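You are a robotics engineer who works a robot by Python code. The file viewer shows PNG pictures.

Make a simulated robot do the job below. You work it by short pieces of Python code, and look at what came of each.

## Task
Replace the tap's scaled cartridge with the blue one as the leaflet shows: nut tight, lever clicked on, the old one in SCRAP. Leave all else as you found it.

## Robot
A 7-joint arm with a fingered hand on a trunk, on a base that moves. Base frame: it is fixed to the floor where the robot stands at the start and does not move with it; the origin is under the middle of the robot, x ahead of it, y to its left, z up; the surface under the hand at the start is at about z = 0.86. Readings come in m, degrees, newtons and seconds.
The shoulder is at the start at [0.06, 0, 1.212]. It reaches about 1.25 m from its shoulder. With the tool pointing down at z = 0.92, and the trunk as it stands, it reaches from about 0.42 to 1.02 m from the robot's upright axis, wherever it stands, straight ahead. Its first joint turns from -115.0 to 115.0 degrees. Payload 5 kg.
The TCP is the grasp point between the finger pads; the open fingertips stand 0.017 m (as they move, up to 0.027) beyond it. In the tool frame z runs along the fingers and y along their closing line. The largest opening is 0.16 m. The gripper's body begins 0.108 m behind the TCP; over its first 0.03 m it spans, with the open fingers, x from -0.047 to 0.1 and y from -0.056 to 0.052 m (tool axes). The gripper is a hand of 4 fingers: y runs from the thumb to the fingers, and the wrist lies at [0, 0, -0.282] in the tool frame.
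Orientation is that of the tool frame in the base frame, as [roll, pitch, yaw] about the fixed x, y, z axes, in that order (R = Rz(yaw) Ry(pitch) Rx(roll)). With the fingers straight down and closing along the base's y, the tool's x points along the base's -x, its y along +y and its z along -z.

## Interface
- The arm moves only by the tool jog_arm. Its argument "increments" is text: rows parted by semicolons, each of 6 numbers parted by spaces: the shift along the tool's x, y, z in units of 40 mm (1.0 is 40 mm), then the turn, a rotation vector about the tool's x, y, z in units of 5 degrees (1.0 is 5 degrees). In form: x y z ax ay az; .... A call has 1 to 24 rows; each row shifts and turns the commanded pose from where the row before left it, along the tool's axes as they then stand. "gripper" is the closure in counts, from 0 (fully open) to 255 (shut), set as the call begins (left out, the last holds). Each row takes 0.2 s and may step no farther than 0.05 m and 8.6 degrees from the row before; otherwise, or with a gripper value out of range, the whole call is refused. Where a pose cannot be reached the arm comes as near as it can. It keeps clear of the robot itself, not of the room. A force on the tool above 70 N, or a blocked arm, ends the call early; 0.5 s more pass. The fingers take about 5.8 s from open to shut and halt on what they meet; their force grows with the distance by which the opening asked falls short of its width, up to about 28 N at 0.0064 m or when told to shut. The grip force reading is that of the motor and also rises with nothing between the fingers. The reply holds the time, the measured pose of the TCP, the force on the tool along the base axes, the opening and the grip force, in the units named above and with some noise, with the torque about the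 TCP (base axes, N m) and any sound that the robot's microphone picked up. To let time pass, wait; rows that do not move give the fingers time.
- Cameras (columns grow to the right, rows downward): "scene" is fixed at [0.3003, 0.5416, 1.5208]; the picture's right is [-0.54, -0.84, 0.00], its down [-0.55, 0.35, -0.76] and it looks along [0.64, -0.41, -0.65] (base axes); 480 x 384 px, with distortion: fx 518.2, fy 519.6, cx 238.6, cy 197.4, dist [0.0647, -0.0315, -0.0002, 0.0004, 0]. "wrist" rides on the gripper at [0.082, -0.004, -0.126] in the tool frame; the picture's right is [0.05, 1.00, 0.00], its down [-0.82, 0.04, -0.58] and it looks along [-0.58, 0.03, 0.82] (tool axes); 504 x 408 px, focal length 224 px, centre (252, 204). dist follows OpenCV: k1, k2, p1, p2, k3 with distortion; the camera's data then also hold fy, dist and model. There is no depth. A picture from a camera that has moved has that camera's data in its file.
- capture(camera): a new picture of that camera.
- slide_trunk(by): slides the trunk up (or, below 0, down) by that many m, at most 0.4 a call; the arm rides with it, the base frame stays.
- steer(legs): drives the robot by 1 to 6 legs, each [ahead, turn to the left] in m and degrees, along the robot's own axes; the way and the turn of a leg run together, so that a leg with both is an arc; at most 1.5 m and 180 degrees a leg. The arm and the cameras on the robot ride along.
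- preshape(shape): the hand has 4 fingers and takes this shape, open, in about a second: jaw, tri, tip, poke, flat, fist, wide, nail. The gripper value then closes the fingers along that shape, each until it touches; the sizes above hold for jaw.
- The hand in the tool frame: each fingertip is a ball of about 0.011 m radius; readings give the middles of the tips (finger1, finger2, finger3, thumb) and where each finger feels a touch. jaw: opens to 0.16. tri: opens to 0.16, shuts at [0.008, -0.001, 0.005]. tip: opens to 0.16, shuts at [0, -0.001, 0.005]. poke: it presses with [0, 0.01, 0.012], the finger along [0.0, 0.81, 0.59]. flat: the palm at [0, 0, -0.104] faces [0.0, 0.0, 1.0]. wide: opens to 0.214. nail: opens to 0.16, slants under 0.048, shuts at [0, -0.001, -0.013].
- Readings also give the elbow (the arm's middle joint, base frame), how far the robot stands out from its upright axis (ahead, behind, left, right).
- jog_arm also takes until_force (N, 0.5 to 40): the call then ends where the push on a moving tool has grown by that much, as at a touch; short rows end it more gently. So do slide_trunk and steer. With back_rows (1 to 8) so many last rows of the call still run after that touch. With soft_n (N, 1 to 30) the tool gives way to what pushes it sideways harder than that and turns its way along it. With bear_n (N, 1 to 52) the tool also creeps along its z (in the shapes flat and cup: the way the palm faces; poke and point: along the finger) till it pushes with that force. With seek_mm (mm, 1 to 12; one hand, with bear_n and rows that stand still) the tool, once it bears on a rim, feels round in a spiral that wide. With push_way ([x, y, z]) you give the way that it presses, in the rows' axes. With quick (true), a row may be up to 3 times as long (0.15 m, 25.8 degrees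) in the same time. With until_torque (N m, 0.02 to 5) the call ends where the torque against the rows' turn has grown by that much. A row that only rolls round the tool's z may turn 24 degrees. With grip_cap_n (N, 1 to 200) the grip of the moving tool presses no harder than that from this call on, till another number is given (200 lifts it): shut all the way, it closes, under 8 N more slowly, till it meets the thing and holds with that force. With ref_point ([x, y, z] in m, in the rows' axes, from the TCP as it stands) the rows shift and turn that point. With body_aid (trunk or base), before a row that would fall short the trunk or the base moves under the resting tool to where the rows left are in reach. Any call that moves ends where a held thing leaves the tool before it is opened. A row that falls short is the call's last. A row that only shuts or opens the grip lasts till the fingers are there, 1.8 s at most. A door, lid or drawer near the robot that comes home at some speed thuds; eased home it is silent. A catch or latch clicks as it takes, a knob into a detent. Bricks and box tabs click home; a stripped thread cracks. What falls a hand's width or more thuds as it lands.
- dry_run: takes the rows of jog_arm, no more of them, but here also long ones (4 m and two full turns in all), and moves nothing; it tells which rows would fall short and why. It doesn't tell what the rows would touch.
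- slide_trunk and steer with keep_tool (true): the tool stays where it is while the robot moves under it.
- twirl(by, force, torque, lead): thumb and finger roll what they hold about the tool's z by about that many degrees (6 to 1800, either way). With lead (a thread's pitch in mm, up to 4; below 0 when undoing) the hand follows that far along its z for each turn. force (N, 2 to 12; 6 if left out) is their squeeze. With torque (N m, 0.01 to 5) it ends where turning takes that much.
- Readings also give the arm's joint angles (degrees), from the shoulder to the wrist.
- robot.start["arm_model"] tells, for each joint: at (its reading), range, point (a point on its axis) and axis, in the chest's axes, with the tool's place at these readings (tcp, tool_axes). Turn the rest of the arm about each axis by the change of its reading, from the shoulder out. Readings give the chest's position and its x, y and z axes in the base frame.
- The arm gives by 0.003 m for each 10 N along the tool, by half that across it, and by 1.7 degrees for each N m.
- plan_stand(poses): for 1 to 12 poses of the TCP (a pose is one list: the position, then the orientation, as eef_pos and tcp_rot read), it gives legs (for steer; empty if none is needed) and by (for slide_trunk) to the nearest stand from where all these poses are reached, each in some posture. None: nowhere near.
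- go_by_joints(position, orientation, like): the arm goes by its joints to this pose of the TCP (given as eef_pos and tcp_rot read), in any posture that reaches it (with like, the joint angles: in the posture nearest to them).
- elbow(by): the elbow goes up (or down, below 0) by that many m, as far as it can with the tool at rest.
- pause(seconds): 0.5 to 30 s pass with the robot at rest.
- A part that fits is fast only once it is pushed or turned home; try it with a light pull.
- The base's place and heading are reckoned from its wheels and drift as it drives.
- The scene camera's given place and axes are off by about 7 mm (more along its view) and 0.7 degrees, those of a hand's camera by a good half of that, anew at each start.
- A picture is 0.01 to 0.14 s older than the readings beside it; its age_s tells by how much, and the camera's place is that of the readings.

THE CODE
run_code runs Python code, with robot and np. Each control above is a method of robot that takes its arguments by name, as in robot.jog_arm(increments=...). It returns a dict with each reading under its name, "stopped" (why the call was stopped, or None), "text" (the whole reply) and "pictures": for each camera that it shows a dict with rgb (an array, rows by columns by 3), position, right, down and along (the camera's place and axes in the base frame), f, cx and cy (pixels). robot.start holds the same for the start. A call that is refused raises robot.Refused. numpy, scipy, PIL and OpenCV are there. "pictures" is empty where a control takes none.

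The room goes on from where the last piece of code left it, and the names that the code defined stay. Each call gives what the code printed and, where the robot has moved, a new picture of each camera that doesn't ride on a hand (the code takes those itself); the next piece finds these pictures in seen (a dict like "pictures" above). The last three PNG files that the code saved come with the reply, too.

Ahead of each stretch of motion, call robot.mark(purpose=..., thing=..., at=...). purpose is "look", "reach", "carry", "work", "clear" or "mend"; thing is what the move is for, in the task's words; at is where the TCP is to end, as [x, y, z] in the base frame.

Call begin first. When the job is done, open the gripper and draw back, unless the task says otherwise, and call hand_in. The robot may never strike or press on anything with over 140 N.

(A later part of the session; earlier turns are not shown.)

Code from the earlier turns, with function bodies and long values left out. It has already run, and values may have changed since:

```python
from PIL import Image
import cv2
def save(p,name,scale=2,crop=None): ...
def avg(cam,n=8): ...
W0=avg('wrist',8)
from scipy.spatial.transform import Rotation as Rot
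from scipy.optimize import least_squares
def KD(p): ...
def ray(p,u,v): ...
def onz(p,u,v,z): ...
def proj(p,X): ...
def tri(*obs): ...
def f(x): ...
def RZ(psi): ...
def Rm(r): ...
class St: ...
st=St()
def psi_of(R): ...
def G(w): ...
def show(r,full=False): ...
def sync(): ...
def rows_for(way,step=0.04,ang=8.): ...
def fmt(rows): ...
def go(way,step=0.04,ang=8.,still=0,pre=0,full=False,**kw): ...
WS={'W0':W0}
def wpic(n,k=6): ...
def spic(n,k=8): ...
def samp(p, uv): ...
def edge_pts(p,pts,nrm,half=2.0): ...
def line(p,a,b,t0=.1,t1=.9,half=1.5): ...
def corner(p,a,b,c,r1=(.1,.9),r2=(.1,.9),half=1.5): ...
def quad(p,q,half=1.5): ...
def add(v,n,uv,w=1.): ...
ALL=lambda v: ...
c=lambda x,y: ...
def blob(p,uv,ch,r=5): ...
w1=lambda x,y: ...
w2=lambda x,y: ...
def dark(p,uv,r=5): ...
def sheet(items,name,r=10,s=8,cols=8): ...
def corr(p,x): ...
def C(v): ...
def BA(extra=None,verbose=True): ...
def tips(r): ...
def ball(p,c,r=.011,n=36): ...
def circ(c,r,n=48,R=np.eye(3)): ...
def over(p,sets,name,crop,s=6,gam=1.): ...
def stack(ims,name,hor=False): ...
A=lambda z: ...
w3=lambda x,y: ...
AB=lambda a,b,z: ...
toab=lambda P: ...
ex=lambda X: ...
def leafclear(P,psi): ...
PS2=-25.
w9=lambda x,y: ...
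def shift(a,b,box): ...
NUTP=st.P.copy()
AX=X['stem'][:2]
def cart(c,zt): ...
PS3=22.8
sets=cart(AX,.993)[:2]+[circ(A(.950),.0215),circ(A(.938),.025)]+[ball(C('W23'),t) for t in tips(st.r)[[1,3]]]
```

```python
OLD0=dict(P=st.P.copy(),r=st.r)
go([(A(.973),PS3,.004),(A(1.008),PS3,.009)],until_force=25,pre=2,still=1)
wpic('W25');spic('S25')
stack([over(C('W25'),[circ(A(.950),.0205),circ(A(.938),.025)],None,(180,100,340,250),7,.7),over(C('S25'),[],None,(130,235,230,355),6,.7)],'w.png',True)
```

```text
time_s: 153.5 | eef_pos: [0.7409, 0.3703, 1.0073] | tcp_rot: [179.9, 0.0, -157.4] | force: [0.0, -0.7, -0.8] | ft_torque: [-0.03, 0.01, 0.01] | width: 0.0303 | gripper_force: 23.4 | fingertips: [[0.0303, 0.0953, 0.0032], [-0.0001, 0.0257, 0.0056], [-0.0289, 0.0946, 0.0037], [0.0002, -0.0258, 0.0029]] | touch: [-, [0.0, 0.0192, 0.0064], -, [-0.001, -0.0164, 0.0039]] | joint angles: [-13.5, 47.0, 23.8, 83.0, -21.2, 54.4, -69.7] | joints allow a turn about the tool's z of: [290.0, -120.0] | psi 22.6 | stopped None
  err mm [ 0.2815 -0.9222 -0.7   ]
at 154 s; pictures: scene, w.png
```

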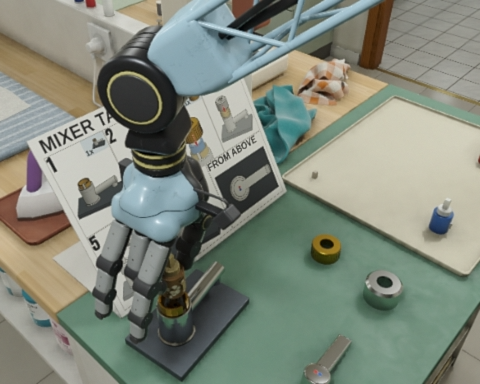

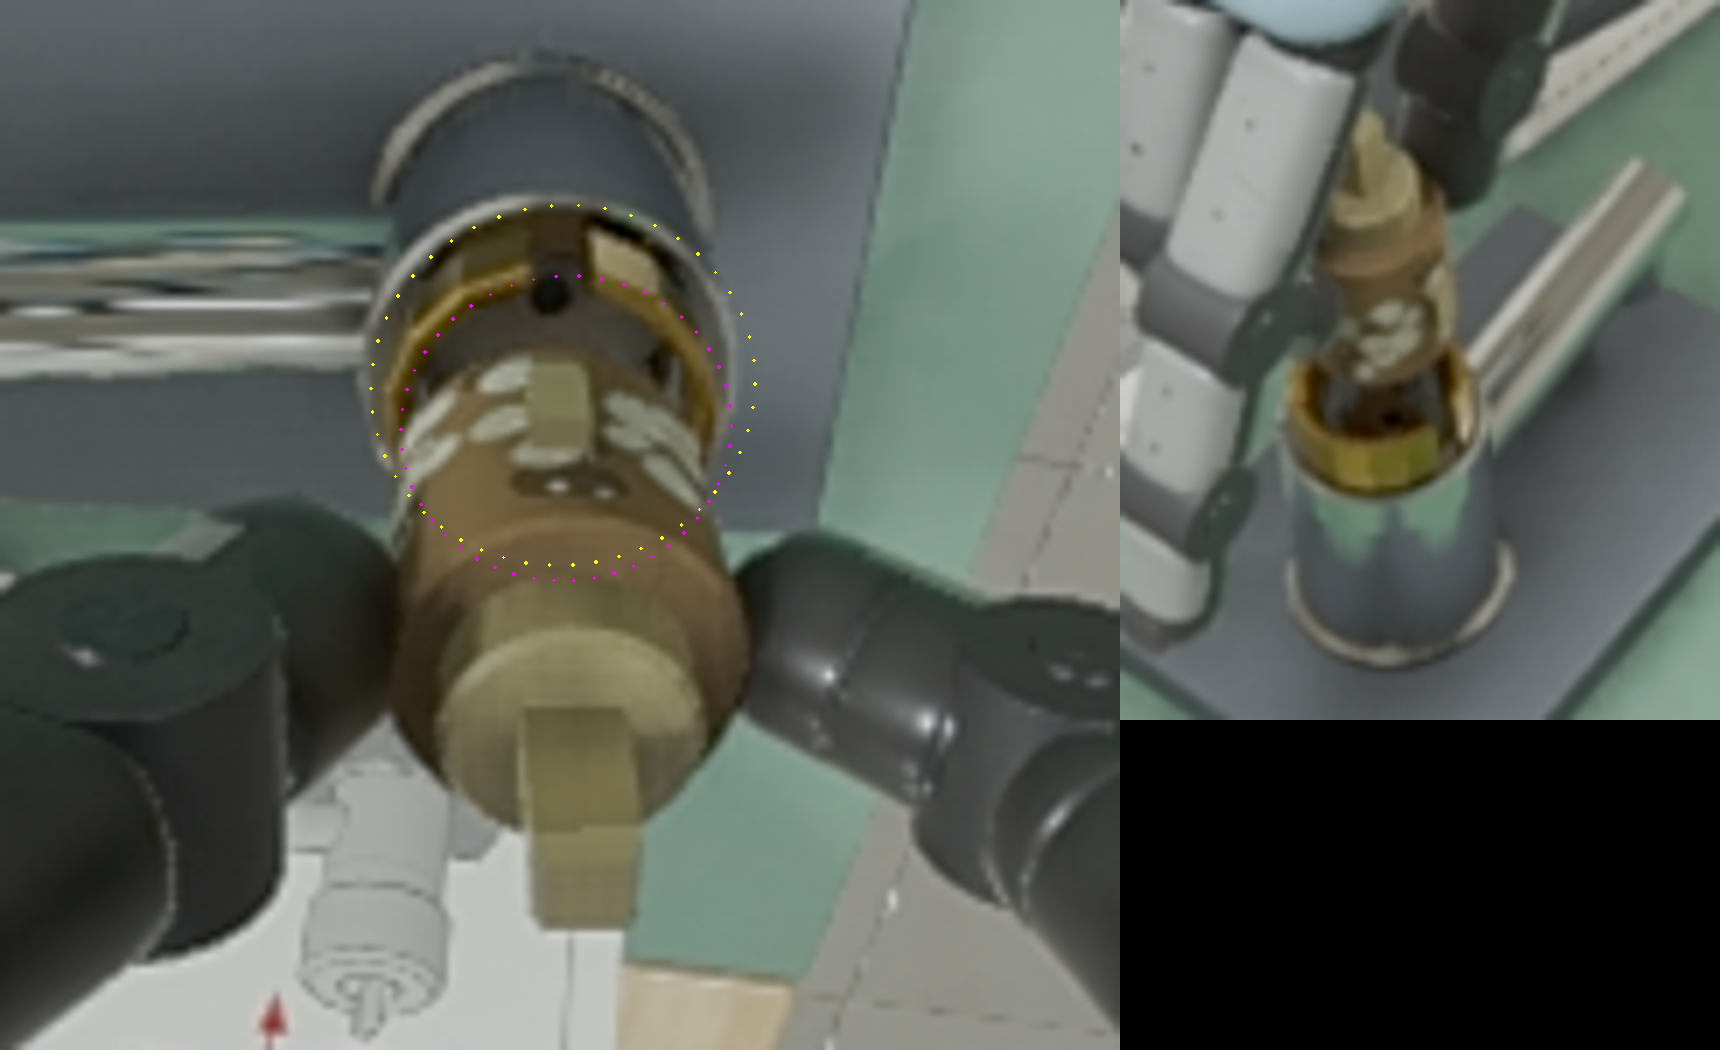

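```python
robot.mark(purpose='carry',thing='scaled cartridge',at=[.75,-.43,.91])
go([([.743,.335,1.02],PS3),([.755,-.2,1.02],PS3,.045)],still=1)
wpic('W26');spic('S26');save(WS['W26'],'w.png',3)
```

```text
time_s: 156.7 | eef_pos: [0.753, -0.2022, 1.0172] | tcp_rot: [179.7, 0.2, -157.3] | force: [1.1, -0.7, -0.6] | ft_torque: [-0.02, 0.0, 0.03] | width: 0.0303 | gripper_force: 23.5 | fingertips: [[0.0303, 0.0953, 0.0032], [-0.0001, 0.0257, 0.0056], [-0.0289, 0.0946, 0.0037], [0.0002, -0.0258, 0.0029]] | touch: [-, [0.0009, 0.0191, 0.0066], -, [-0.0013, -0.016, 0.0036]] | joint angles: [33.0, 41.4, 24.0, 92.4, -20.0, 50.6, -114.2] | joints allow a turn about the tool's z of: [340.0, -80.0] | psi 22.7 | stopped None
  err mm [-2.  -2.2 -2.8]
at 157 s; pictures: scene, w.png
```

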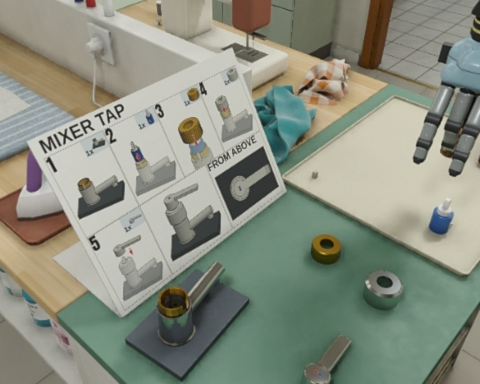

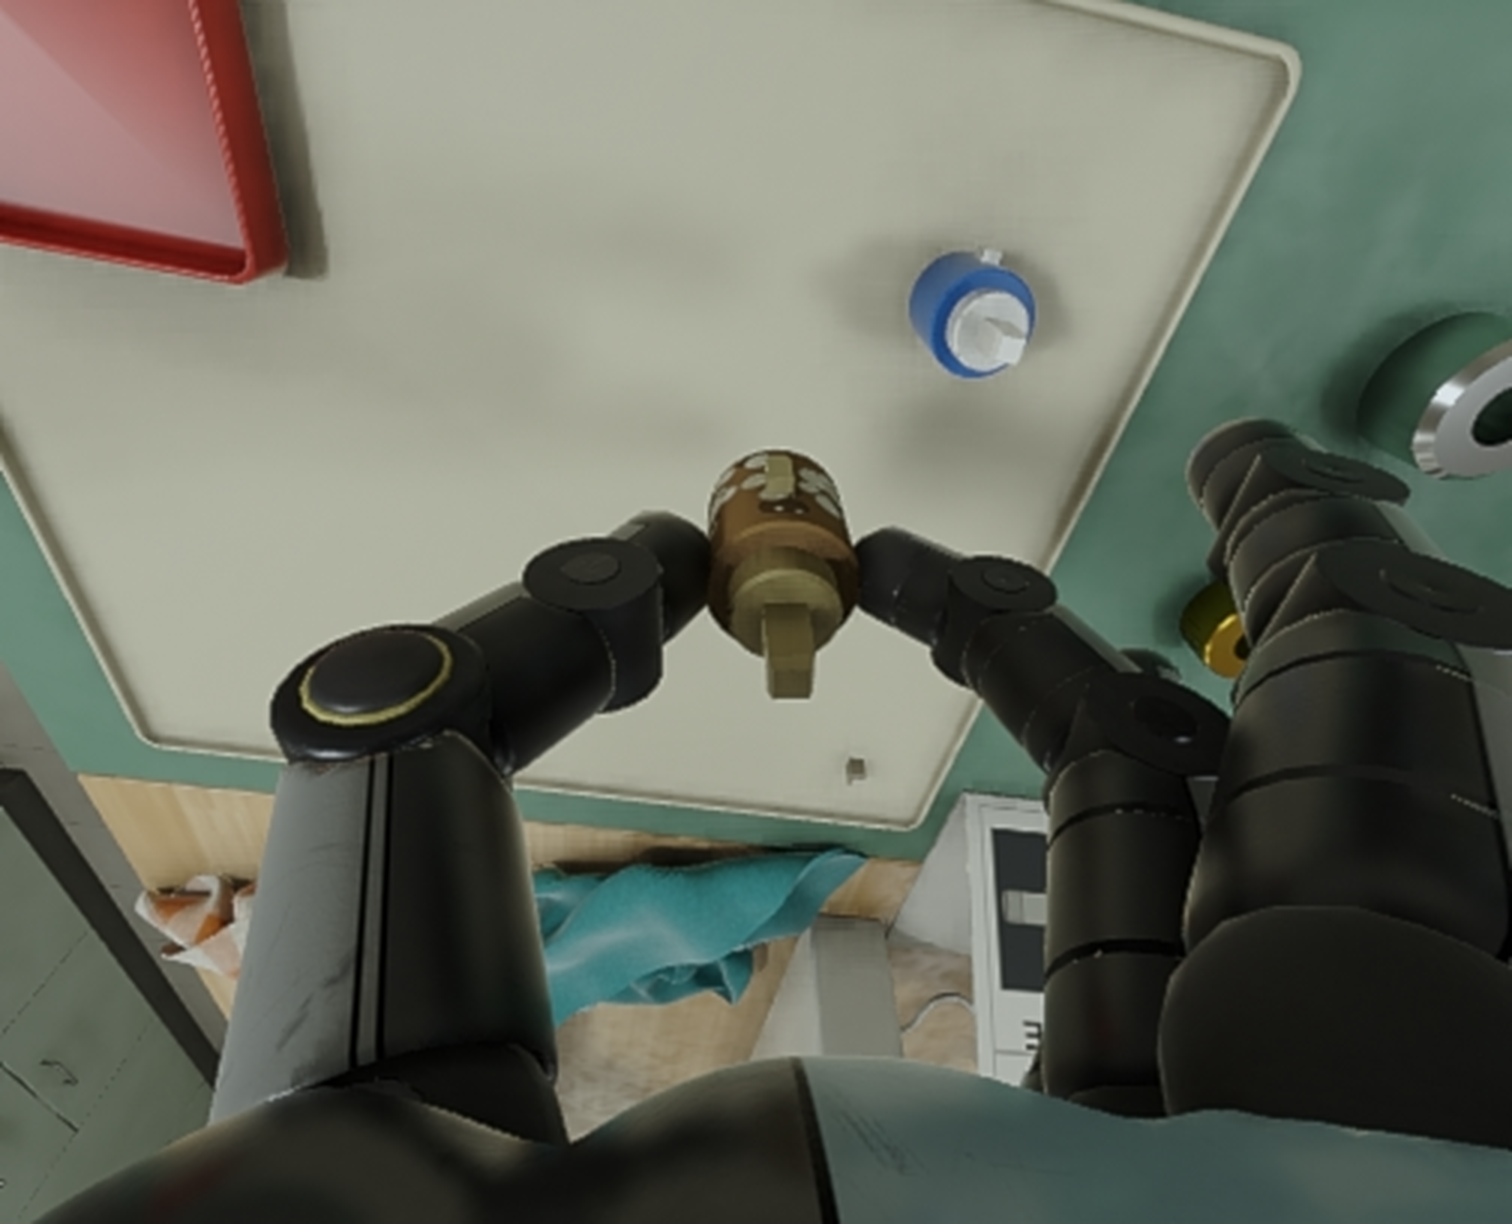

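```python
k,res=tri((C('W26'),245/3,281/3),(C('W0'),455/8,100+715/8));print(k,res)
for uv in[(125,322),(455,715),(100,793)]: print(onz(C('W0'),uv[0]/8,100+uv[1]/8,k[2]))
c1=onz(C('W0'),125/8,100+322/8,k[2]);c2=onz(C('W0'),100/8,100+793/8,k[2]);SC=(c1+c2)/2;print(SC)
go([([SC[0]-.01,SC[1]+.02,.975],PS3)],still=1)
wpic('W27');save(WS['W27'],'w.png',3)
```

```text
[ 0.7977 -0.3868  0.8803] [array([0.1172, 0.3583]), array([-0.1354, -0.1538])]
[ 0.7048 -0.4115  0.8803]
[ 0.798  -0.3867  0.8803]
[ 0.8252 -0.4828  0.8803]
[ 0.765  -0.4471  0.8803]
time_s: 159.3 | eef_pos: [0.7539, -0.4317, 0.9731] | tcp_rot: [179.8, 0.2, -157.3] | force: [0.2, 0.3, -1.1] | ft_torque: [0.03, 0.02, 0.0] | width: 0.0303 | gripper_force: 23.9 | fingertips: [[0.0303, 0.0953, 0.0032], [-0.0001, 0.0257, 0.0056], [-0.0289, 0.0946, 0.0037], [0.0002, -0.0258, 0.0029]] | touch: [-, [0.0002, 0.0186, 0.0056], -, [-0.0012, -0.016, 0.0042]] | joint angles: [44.8, 53.5, 22.5, 74.4, -21.6, 56.2, -131.2] | joints allow a turn about the tool's z of: [350.0, -60.0] | psi 22.7 | stopped None
  err mm [-1.1097 -4.5883 -1.9   ]
at 159 s; pictures: scene, w.png
```

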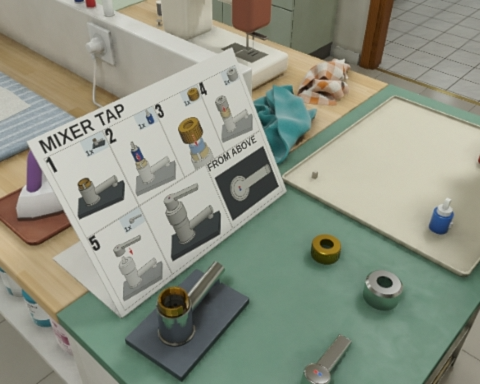

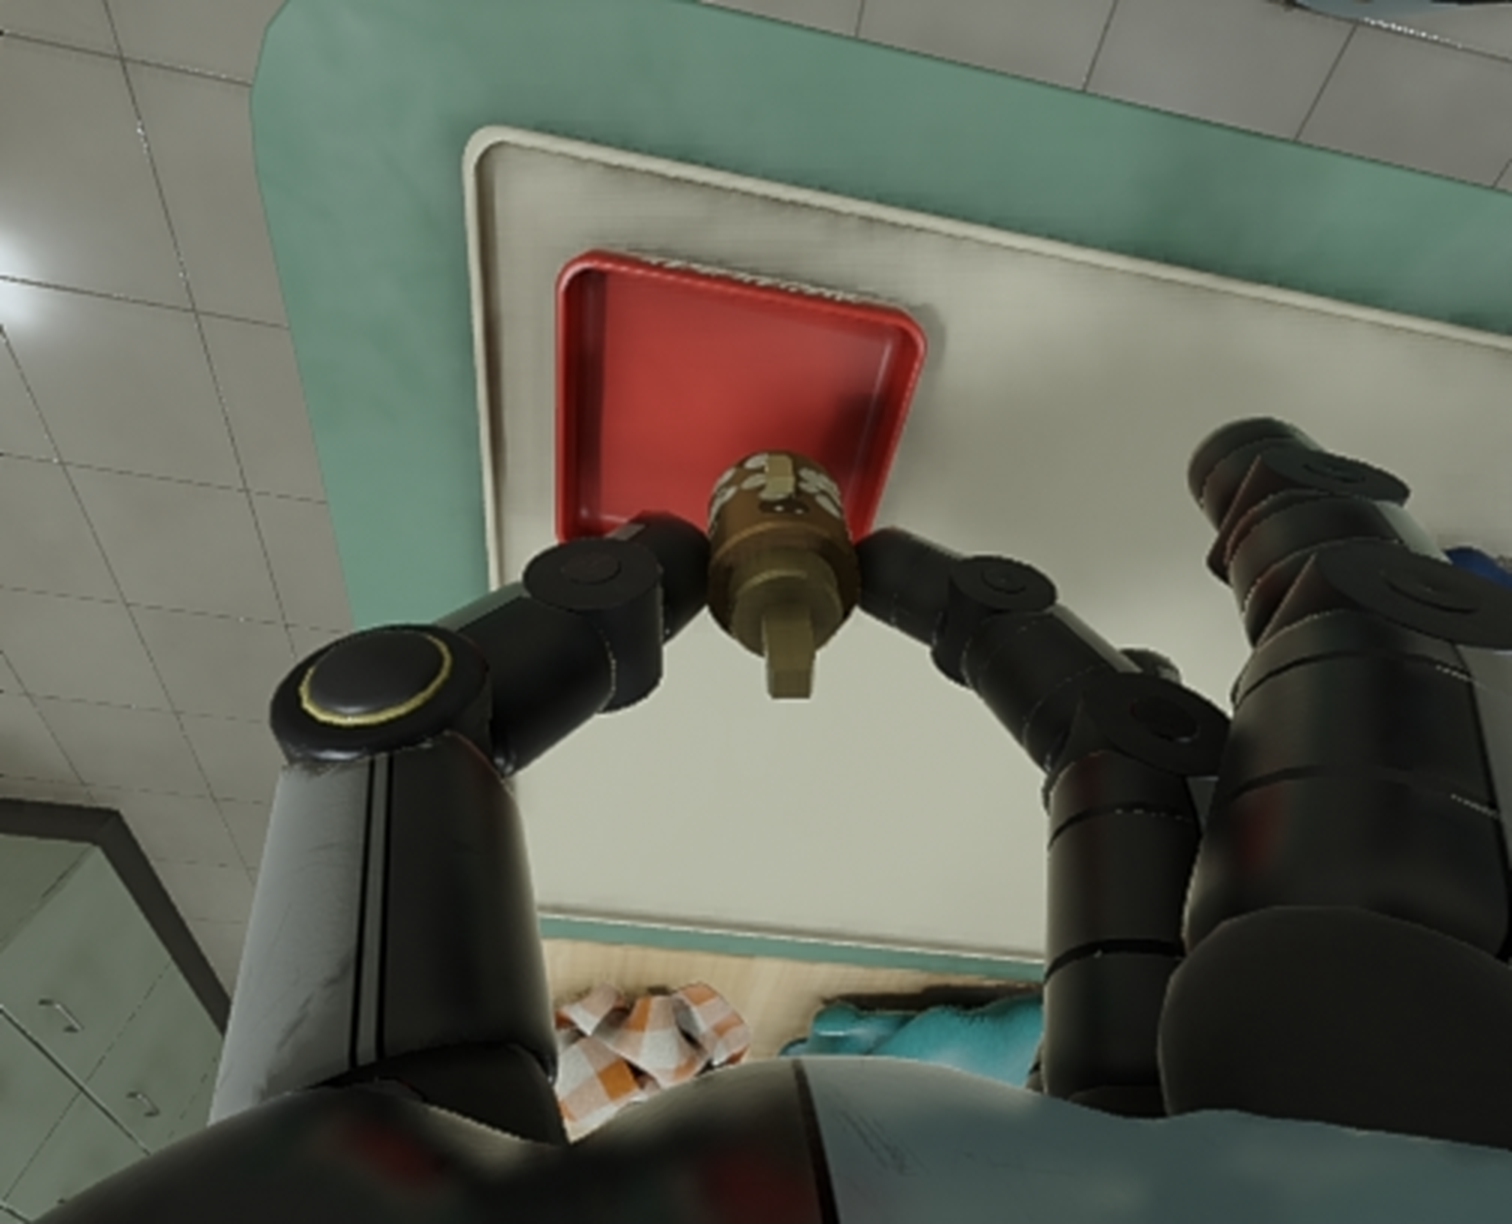

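```python
def blend(k=.7):
    st.P=st.P+k*(np.array(st.r['eef_pos'])-st.P); st.R=st.R@Rot.from_rotvec(k*Rot.from_matrix(st.R.T@Rm(st.r)).as_rotvec()).as_matrix()
blend(.6)
go([([SC[0],SC[1],.94],PS3,.025),([SC[0],SC[1],.918],PS3,.025)])
go([([SC[0],SC[1],.90],PS3,.002)],until_force=3)
wpic('W28');p=C('W28')
a=onz(C('W27'),570/3,255/3,.880);b=onz(C('W27'),922/3,318/3,.880)
q=proj(p,np.array([b+[0,0,.004],a+[0,0,.004],a-[0,0,.024],b-[0,0,.024]]))-.5
H=cv2.getPerspectiveTransform(np.float32(q),np.float32([[0,0],[900,0],[900,250],[0,250]]))
stack([Image.fromarray(np.clip(cv2.warpPerspective(p['rgb'].astype(np.float32),H,(900,250),flags=cv2.INTER_CUBIC)*1.4,0,255).astype(np.uint8)),over(p,[],None,(150,60,375,250),4,.8)],'w.png')
```

```text
time_s: 160.4 | eef_pos: [0.7642, -0.4471, 0.9152] | tcp_rot: [179.7, 0.2, -157.3] | force: [0.1, -0.1, -0.2] | ft_torque: [0.0, -0.05, 0.0] | width: 0.0303 | gripper_force: 24.2 | fingertips: [[0.0303, 0.0953, 0.0032], [-0.0001, 0.0257, 0.0056], [-0.0289, 0.0946, 0.0037], [0.0002, -0.0258, 0.0029]] | touch: [-, [-0.0001, 0.0183, 0.0065], -, [-0.0013, -0.0163, 0.0043]] | joint angles: [44.1, 59.2, 21.5, 70.5, -22.5, 54.4, -131.8] | joints allow a turn about the tool's z of: [350.0, -50.0] | psi 22.7 | stopped None
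  err mm [-0.8097  0.0117 -2.8   ]
time_s: 162.5 | eef_pos: [0.7647, -0.4453, 0.9053] | tcp_rot: [179.8, 0.2, -157.3] | force: [0.6, -0.1, 0.5] | ft_torque: [0.0, -0.03, 0.01] | width: 0.0302 | gripper_force: 23.9 | fingertips: [[0.0303, 0.0953, 0.0032], [-0.0001, 0.0257, 0.0056], [-0.0289, 0.0946, 0.0037], [0.0002, -0.0258, 0.0029]] | touch: [-, [0.001, 0.0186, 0.0061], -, [-0.001, -0.0167, 0.0035]] | joint angles: [44.0, 59.9, 21.3, 70.5, -22.7, 53.6, -131.6] | joints allow a turn about the tool's z of: [350.0, -50.0] | stopped in row 8: the force on the tool changed by as much as was asked; the commanded pose now lies on the row's line, as far along as the tool got | psi 22.7 | stopped stopped in row 8: the force on the tool changed by as much as was asked; the commanded pose now lies on the row's line, as far along as the tool got
at 162 s; pictures: scene, w.png
```

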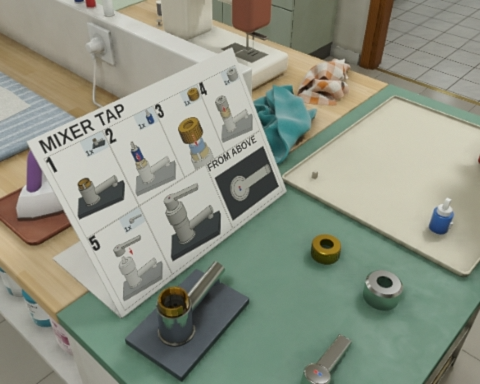

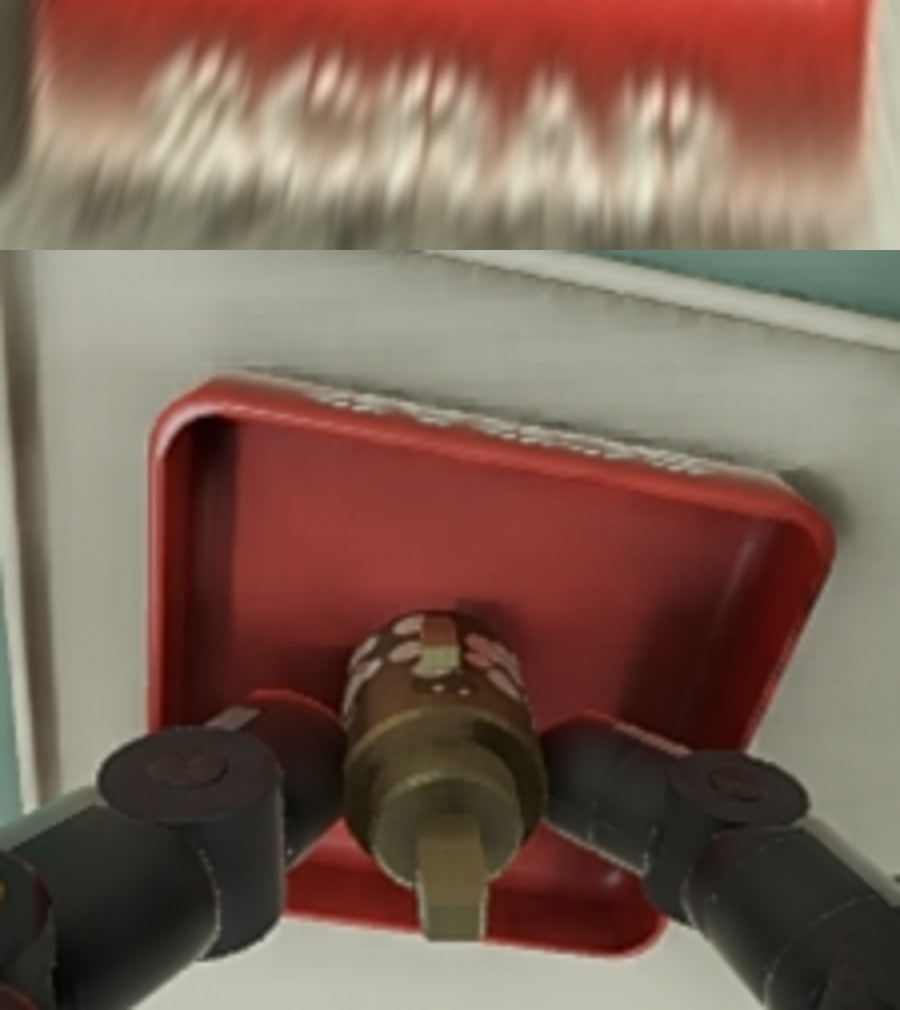

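```python
def seg(a,b,n=8): return np.linspace(a,b,n)
def poly(ps,n=8): return np.vstack([seg(ps[i-1],ps[i],n) for i in range(len(ps))])
def cmodel(c,yaw,T=np.eye(3)): # c = centre of body top
    R=T@Rot.from_euler('z',yaw,degrees=True).as_matrix();sq=lambda h,z:poly([[h,h,z],[h,-h,z],[-h,-h,z],[-h,h,z]],5)
    S=[circ([0,0,0],.0175),circ([0,0,.010],.012),circ([0,0,-.040],.0175),np.vstack([poly([[.0175,.003,-.013],[.0215,.003,-.013],[.0215,-.003,-.013],[.0175,-.003,-.013]],4),seg([.0215,.003,-.023],[.0215,-.003,-.023],4)]),np.vstack([sq(.0045,.010),sq(.0035,.030)])]
    return [np.array(c)+s@R.T for s in S]
B,res=tri((C('W26'),1011/3,350/3),(C('W0'),140+26.3,110+45.5),(C('S0'),410+462/12,180+235/12));print(B,res)
Lg,res=tri((C('W26'),991/3,256/3),(C('W0'),140+30.3,110+23.2));print(Lg,res,np.degrees(np.arctan2(*(Lg-B)[1::-1]))%360)
yb=np.degrees(np.arctan2(*(Lg-B)[1::-1]))%360
m=cmodel([B[0],B[1],.902],yb)
stack([over(C('W26'),m,None,(295,75,355,135),12,.9),over(C('W0'),m,None,(155,115,200,170),12,.9),over(C('W24'),cmodel(A(.9625),202.8),None,(230,135,290,240),8,.7)],'w.png',True)
```

```text
[ 0.6955 -0.1507  0.9304] [array([ 0.2411, -0.3145]), array([-0.4289, -0.5942]), array([-0.6865, -0.3321])]
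[ 0.678  -0.1556  0.8843] [array([-0.1096,  0.923 ]), array([-0.2924, -0.4991])] 195.48195447724595
at 162 s; pictures: w.png
```

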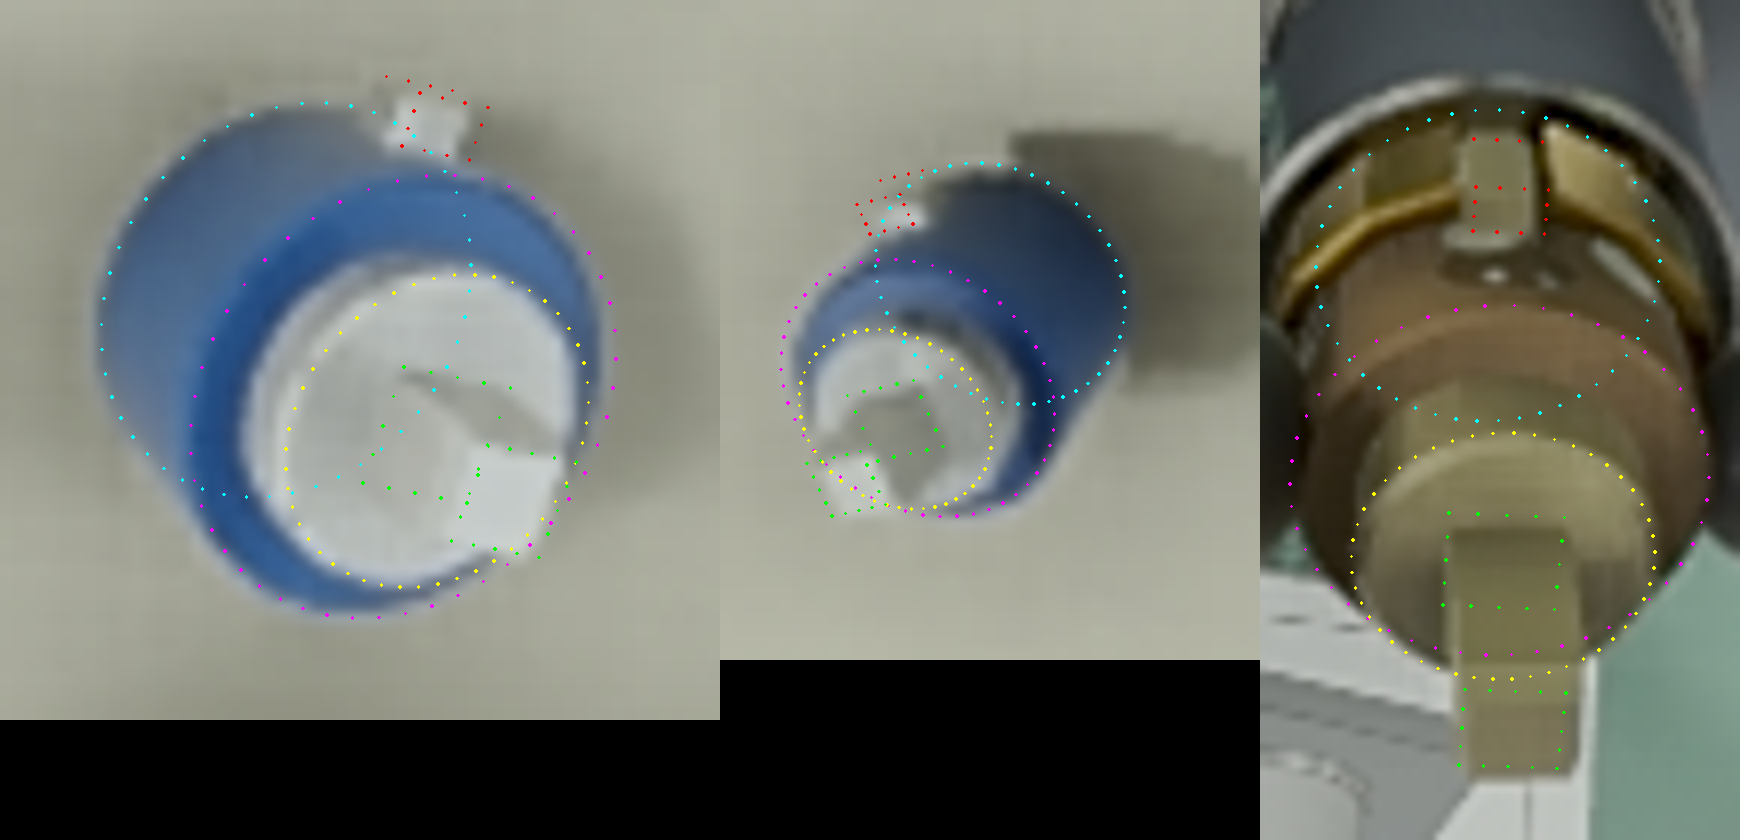

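```python
P=st.P.copy();BP=np.array([.696,-.151,0]);PSB=15.5
robot.mark(purpose='clear',thing='scaled cartridge',at=(P+[0,0,.06]).tolist())
go([(P+[0,0,.001],PS3)],gripper=G(.058),still=3)
wpic('W29')
robot.mark(purpose='reach',thing='blue cartridge',at=[.696,-.151,.901])
go([(P+[0,0,.058],PS3,.03),([.75,-.39,.98],PS3),([.703,-.185,.98],PSB),(BP+[0,0,.96],PSB),(BP+[0,0,.908],PSB,.02)],still=2)
wpic('W30');spic('S30')
m=cmodel([BP[0],BP[1],.901],195.5)
stack([over(C('W29'),[],None,(200,110,320,240),4,.8),over(C('W30'),m,None,(215,130,305,240),9,.9),over(C('W22'),cmodel(A(.9625),202.8),None,(230,130,290,240),9,.7)],'w.png',True)
```

```text
time_s: 163.7 | eef_pos: [0.764, -0.4447, 0.9044] | tcp_rot: [-179.8, -0.3, -157.3] | force: [-0.1, 0.0, 0.3] | mean force: [-0.19, -0.14, 0.15] | ft_torque: [0.0, 0.02, -0.02] | width: 0.0553 | gripper_force: 0.1 | fingertips: [[0.0301, 0.1126, -0.0051], [0.0, 0.0393, 0.0065], [-0.0301, 0.1142, -0.0057], [0.0005, -0.0394, 0.0034]] | joint angles: [43.6, 59.7, 21.0, 70.7, -23.0, 53.7, -131.2] | joints allow a turn about the tool's z of: [350.0, -50.0] | psi 22.7 | stopped None
  err mm [-0.7  0.6 -1.9]
time_s: 167.4 | eef_pos: [0.6962, -0.1519, 0.9056] | tcp_rot: [-179.8, 0.1, -164.5] | force: [0.7, -0.3, 0.1] | mean force: [0.26, 0.21, -0.14] | ft_torque: [-0.05, -0.03, -0.03] | width: 0.0573 | gripper_force: 0.1 | fingertips: [[0.0304, 0.124, -0.0135], [0.0, 0.0393, 0.0065], [-0.0302, 0.1241, -0.0142], [0.0004, -0.0409, 0.004]] | joint angles: [27.2, 43.8, 18.2, 105.0, -22.7, 34.7, -100.3] | joints allow a turn about the tool's z of: [340.0, -100.0] | psi 15.5 | stopped None
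  err mm [ 0.2 -0.9 -2.4]
at 167 s; pictures: scene, w.png
```

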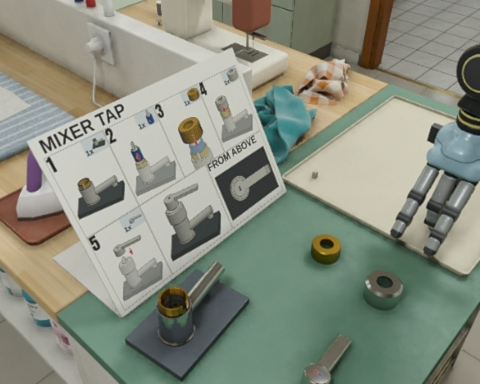

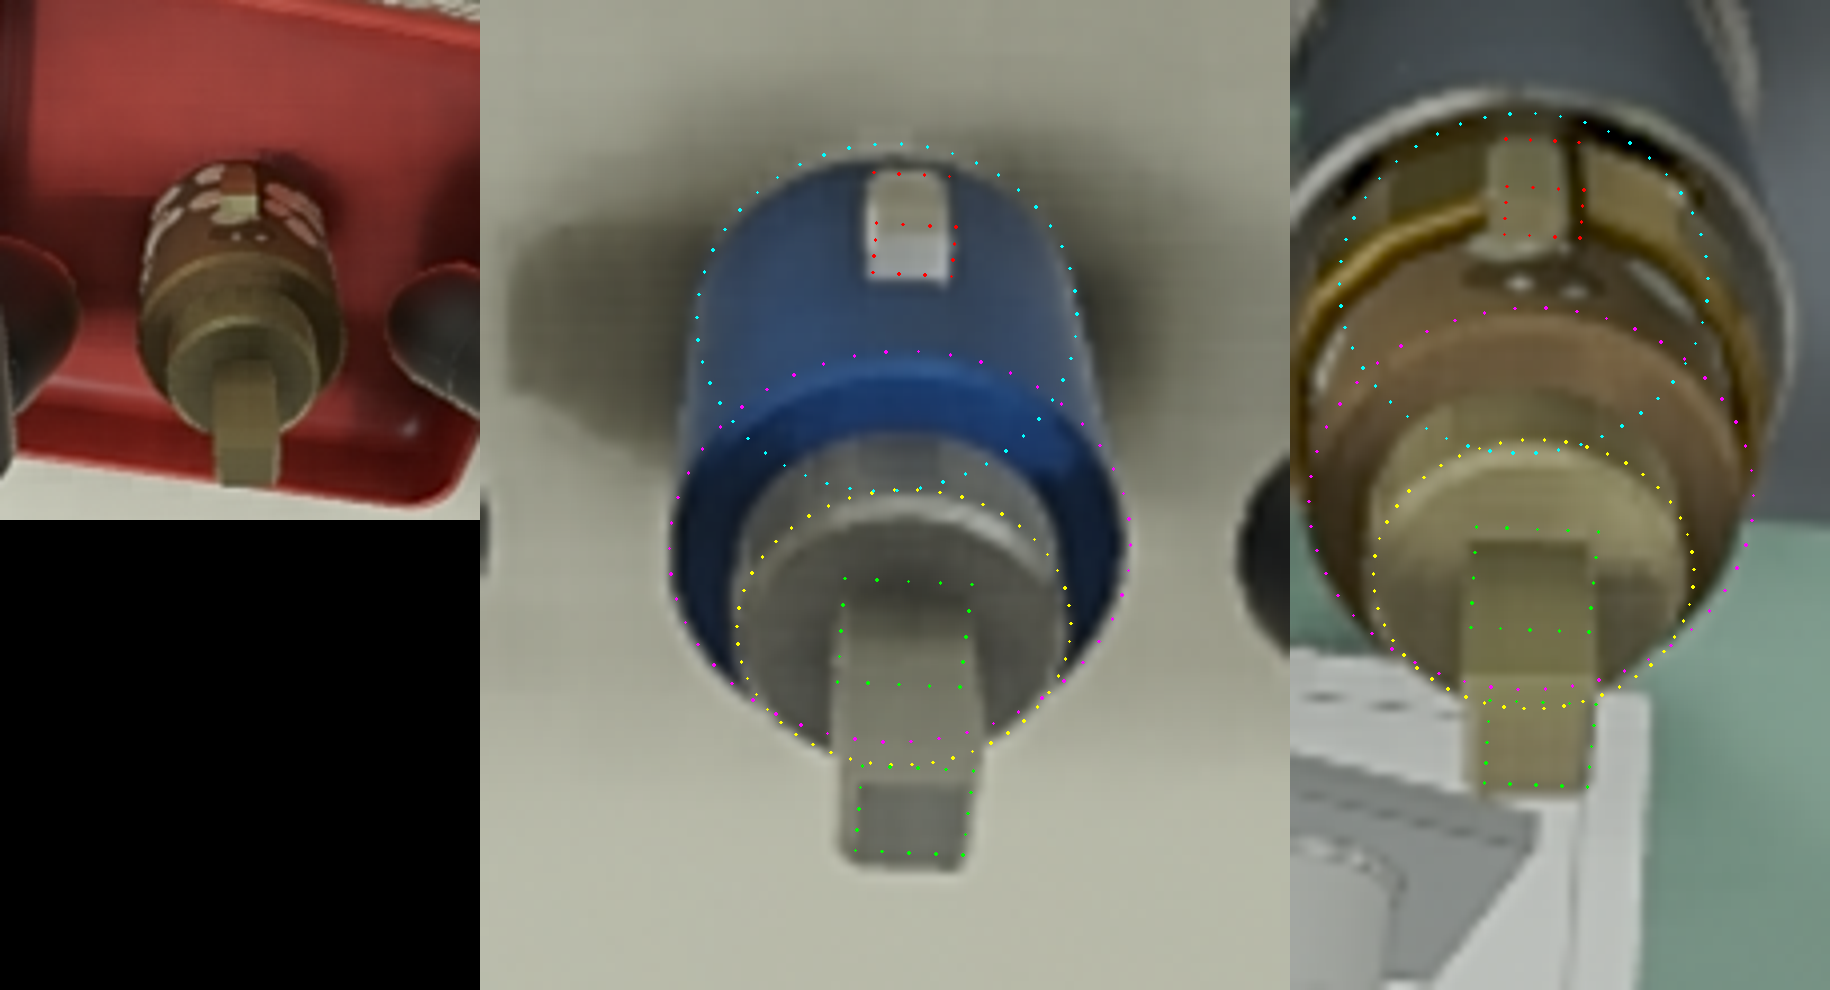

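```python
blend(.8)
go([([.6965,-.151,.902],PSB)],gripper=255,grip_cap_n=11,still=10)
wpic('W31')
if st.r['gripper_force']>6:
    robot.mark(purpose='carry',thing='blue cartridge',at=A(.9625).tolist())
    go([([.6965,-.151,.925],PSB,.012),([.70,-.12,.975],PSB+1),([.712,0,1.02],PSB+3),([.737,.335,1.02],PS3),(A(1.012),PS3),(A(.998),PS3,.014)],still=2)
    wpic('W32');spic('S32')
    stack([over(C('W31'),[],None,(215,110,305,240),6,.8),over(C('W32'),[circ(A(.950),.0205),circ(A(.938),.025)],None,(215,110,305,240),8,.8),over(C('S32'),[],None,(140,245,215,355),7,.7)],'w.png',True)
```

```text
time_s: 170.0 | eef_pos: [0.6942, -0.1512, 0.9017] | tcp_rot: [-179.8, 0.1, -164.5] | force: [0.6, -0.3, -0.1] | mean force: [0.01, 0.1, -0.2] | ft_torque: [0.01, 0.0, -0.02] | width: 0.0319 | gripper_force: 10.6 | fingertips: [[0.0304, 0.0994, 0.0028], [0.0002, 0.0244, 0.0057], [-0.0297, 0.1007, 0.0019], [0.0003, -0.0275, 0.0041]] | touch: [-, [-0.0018, 0.0177, 0.0057], -, [-0.0007, -0.0181, 0.0045]] | joint angles: [27.0, 44.2, 18.0, 105.0, -22.9, 34.3, -100.1] | joints allow a turn about the tool's z of: [340.0, -100.0] | psi 15.5 | stopped None
  err mm [-2.3 -0.2 -0.3]
time_s: 174.5 | eef_pos: [0.7409, 0.3727, 0.9958] | tcp_rot: [180.0, -0.1, -157.1] | force: [-0.1, 0.4, -1.2] | mean force: [0.12, 0.13, -1.3] | ft_torque: [0.0, 0.01, -0.01] | width: 0.0319 | gripper_force: 11.3 | fingertips: [[0.0299, 0.0958, 0.0046], [0.0002, 0.0244, 0.0057], [-0.0303, 0.0995, 0.003], [0.0003, -0.0275, 0.0041]] | touch: [-, [-0.0011, 0.017, 0.0057], -, [-0.0009, -0.0176, 0.0038]] | joint angles: [-13.6, 48.1, 24.0, 82.5, -22.0, 54.1, -69.4] | joints allow a turn about the tool's z of: [290.0, -120.0] | psi 22.9 | stopped None
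  err mm [ 0.2815  1.4778 -2.2   ]
at 174 s; pictures: scene, w.png
```

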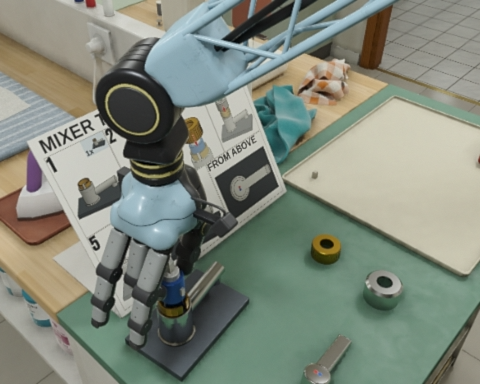

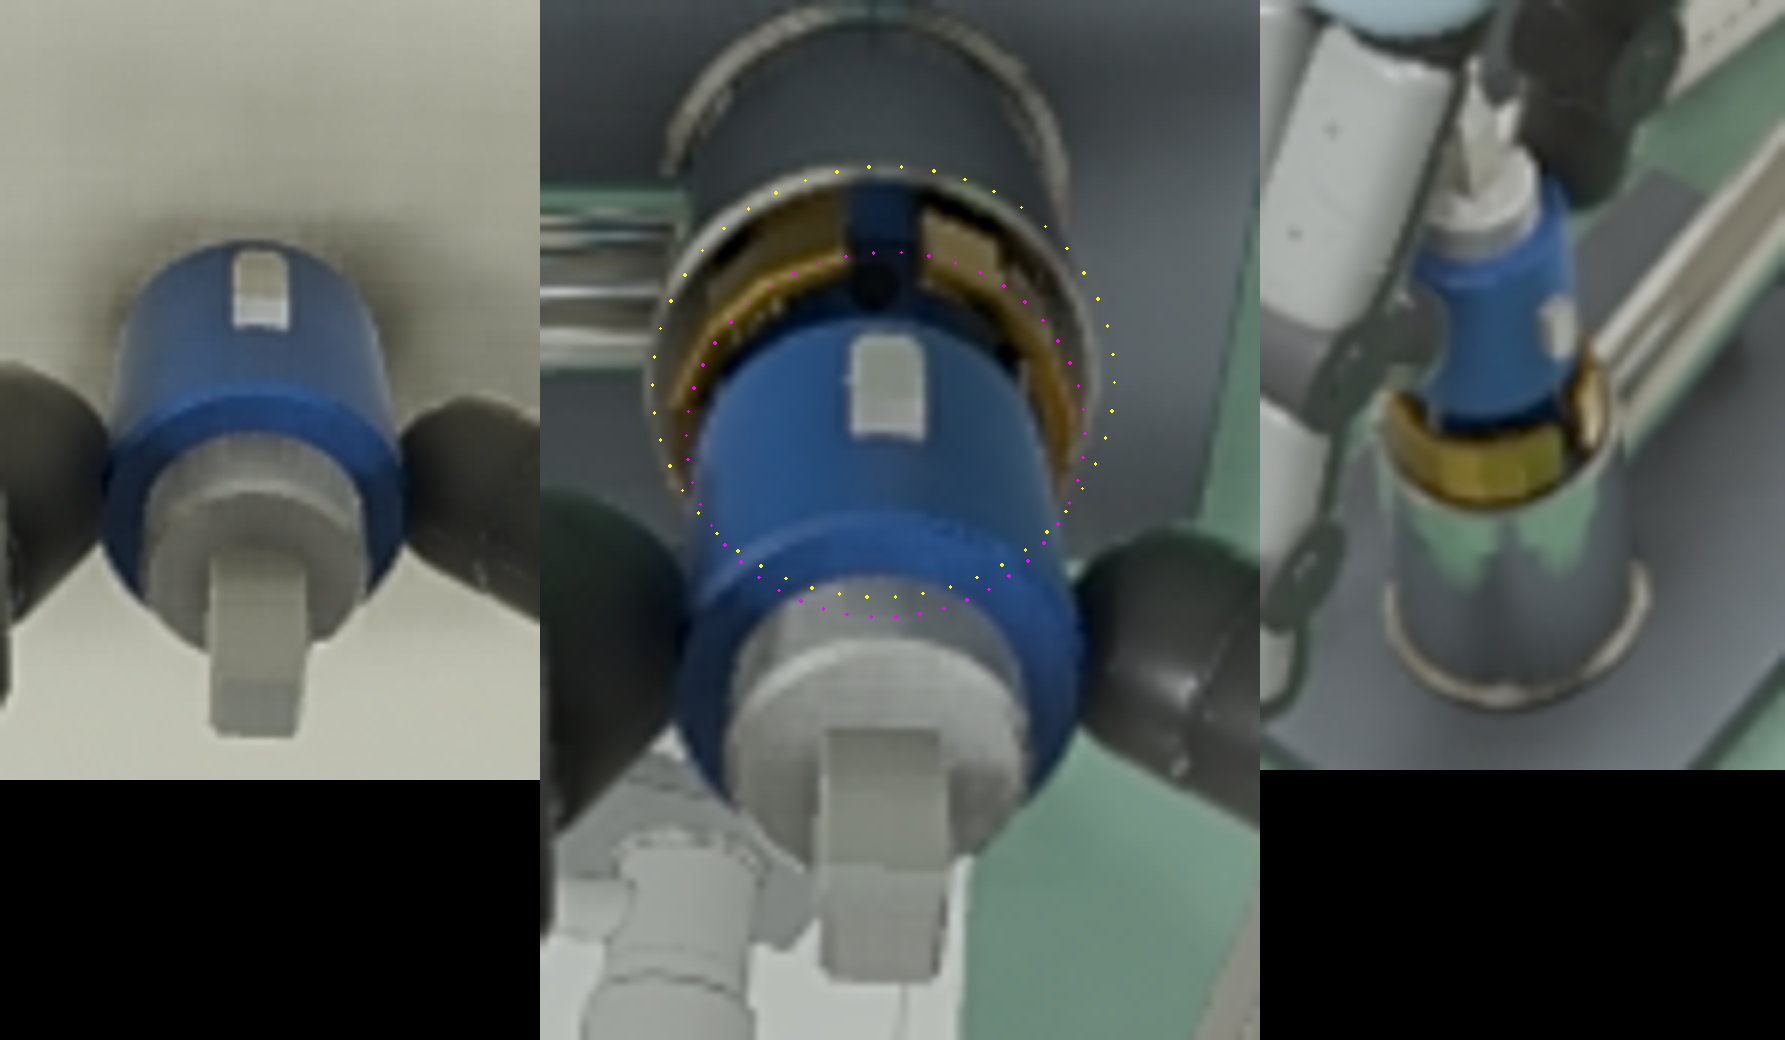

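```python
def fitcirc(p,c,r,a0,a1,free_r=False,half=1.5,R=np.eye(3),it=3):
    c=np.array(c,float);t=np.radians(np.linspace(a0,a1,60));U=np.c_[np.cos(t),np.sin(t),0*t]@R.T
    for _ in range(it):
        uv=proj(p,c+r*U);tg=np.gradient(uv,axis=0);n=np.c_[-tg[:,1],tg[:,0]];n/=np.linalg.norm(n,axis=1)[:,None]
        q,g=edge_pts(p,uv,n,half);Q=np.array([onz(p,*x,c[2]) for x in q])
        s=least_squares(lambda x:np.linalg.norm(Q[:,:2]-x[:2],axis=1)-(x[2] if free_r else r),[c[0],c[1],r],loss='cauchy',f_scale=.0002,x_scale=.001).x
        c[:2]=s[:2]; r=s[2] if free_r else r
    return c,r
for v in('W22','W24','W25','W32'): print(v,'shoulder',fitcirc(C(v),A(.937),.025,110,295),'ring',fitcirc(C(v),A(.873),.028,130,275))
for v in('W22','W24'): print(v,'stem',onz(C(v),*dict(W22=(180+691/9,100+1018/9),W24=(180+582/7,110+822/7))[v],.9925))
print('W30 stem',onz(C('W30'),215+(908-480)/9,130+826/9,.932),'W31',onz(C('W31'),215+258/6,110+707/6,.932),'W32',onz(C('W32'),215+(881-540)/8,110+941/8,.932+.9958-.9017))
m=cmodel([.7431,.3733,.996],202.8)+[circ(A(.950),.0205),circ(A(.937),.025)]
stack([over(C('W32'),m,None,(220,120,295,240),9,.8),over(C('S32'),m,None,(150,245,205,325),13,.7)],'w.png',True)
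```

```text
W22 shoulder (array([0.7408, 0.3705, 0.937 ]), 0.025) ring (array([0.7416, 0.3714, 0.873 ]), 0.028)
W24 shoulder (array([0.7409, 0.371 , 0.937 ]), 0.025) ring (array([0.7406, 0.3709, 0.873 ]), 0.028)
W25 shoulder (array([0.742 , 0.3696, 0.937 ]), 0.025) ring (array([0.7416, 0.3697, 0.873 ]), 0.028)
W32 shoulder (array([0.7427, 0.3709, 0.937 ]), 0.025) ring (array([0.7423, 0.3707, 0.873 ]), 0.028)
W22 stem [0.7411 0.3709 0.9925]
W24 stem [0.741  0.3725 0.9925]
W30 stem [ 0.6965 -0.1512  0.932 ] W31 [ 0.6973 -0.1528  0.932 ] W32 [0.742  0.3698 1.0261]
at 174 s; pictures: w.png
```

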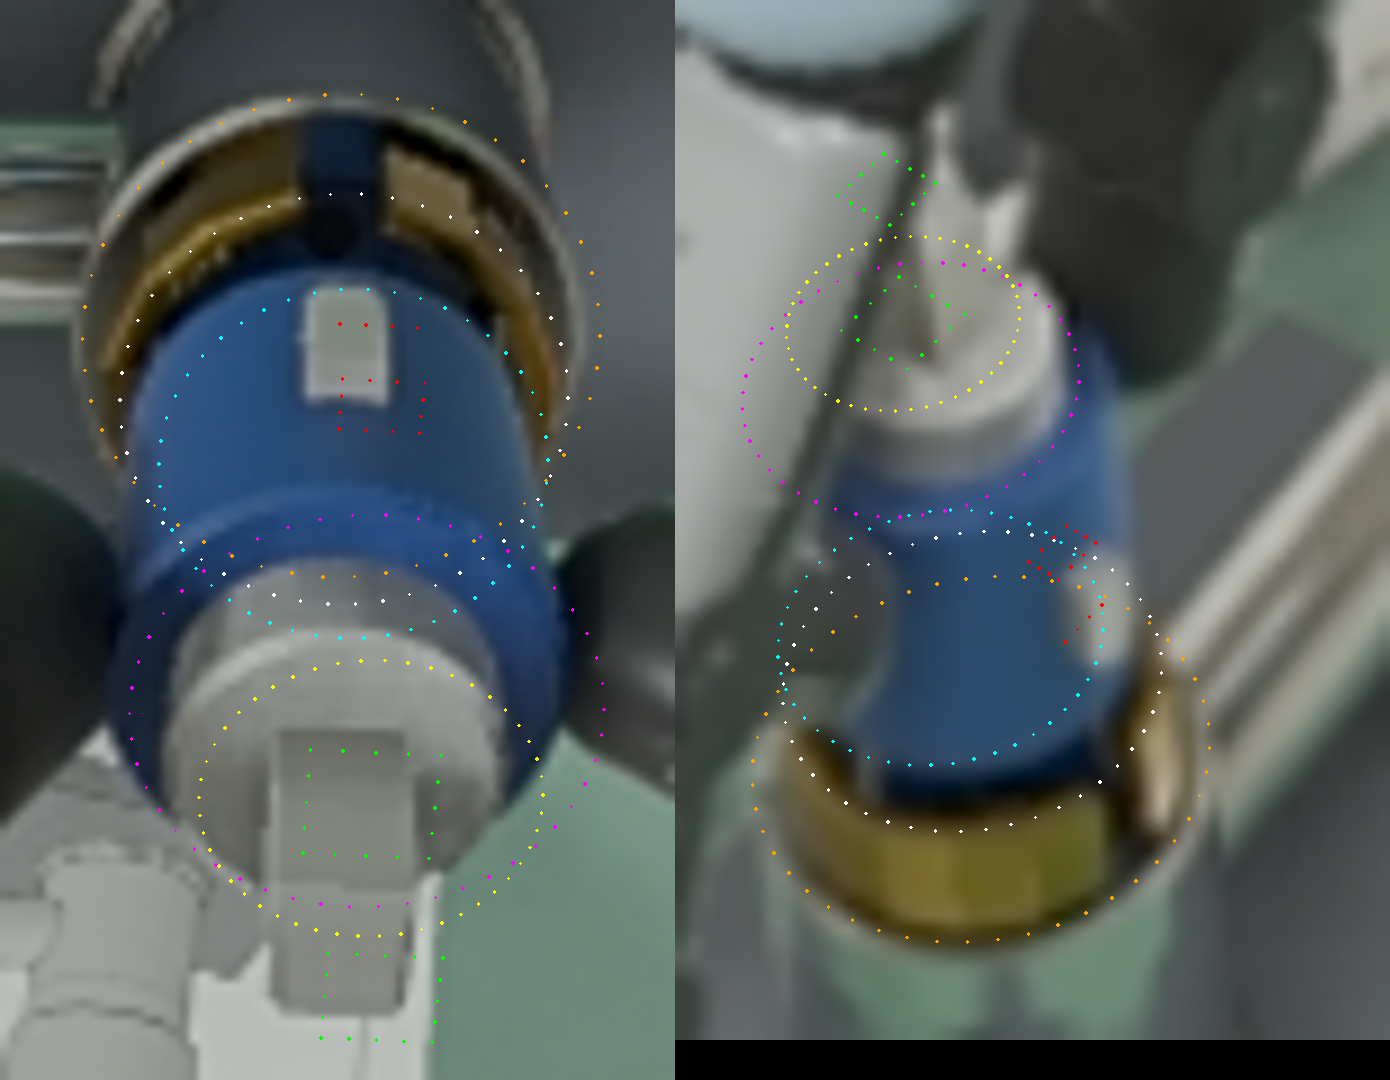

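```python
def tcp_of(p):
    M=np.array([p['right'],p['down'],p['along']]).T;return M,p['position']
M0,p0=tcp_of(W0);Rt0=Rm(robot.start);CT=M0.T@Rt0;ct=M0.T@(np.array(robot.start['eef_pos'])-p0)
def ptcp(p): M,o=tcp_of(p);return o+M@ct,M@CT
for v in('W22','W24','W25','W30','W31','W32'): print(v,ptcp(WS[v])[0],np.array(WS[v]['r']['eef_pos']))
for v,c0,zt in(('W30',[.6965,-.1512],.902),('W31',[.697,-.152],.902),('W32',[.742,.3705],.996)):
    print(v,fitcirc(C(v),[*c0,zt-.037],.0175,140,260)[0],fitcirc(C(v),[*c0,zt-.001],.0175,290,335)[0],fitcirc(C(v),[*c0,zt],.012,130,270)[0])
stack([over(C('W32'),cmodel([.742,.3707,.996],202.8)+[circ([.7426,.3709,.95],.0205),circ([.7426,.3709,.937],.025)],None,(220,120,295,240),9,.8),over(C('S32'),cmodel([.740,.371,.996],202.8)+m[-2:],None,(150,245,205,325),13,.7)],'w.png',True)
```

```text
W22 [0.7386 0.3719 0.9764] [0.7401 0.3727 0.9774]
W24 [0.7389 0.37   0.9647] [0.7412 0.3705 0.9648]
W25 [0.7392 0.3675 1.0068] [0.7409 0.3703 1.0073]
W30 [ 0.6951 -0.153   0.9078] [ 0.6962 -0.1519  0.9056]
W31 [ 0.6955 -0.1518  0.902 ] [ 0.6942 -0.1512  0.9017]
W32 [0.7402 0.3709 0.9959] [0.7409 0.3727 0.9958]
W30 [ 0.6958 -0.1514  0.865 ] [ 0.6962 -0.151   0.901 ] [ 0.6964 -0.1511  0.902 ]
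W31 [ 0.6969 -0.1531  0.865 ] [ 0.6972 -0.1526  0.901 ] [ 0.6975 -0.1528  0.902 ]
W32 [0.7414 0.3697 0.959 ] [0.7422 0.3709 0.995 ] [0.7423 0.3702 0.996 ]
at 174 s; pictures: w.png
```

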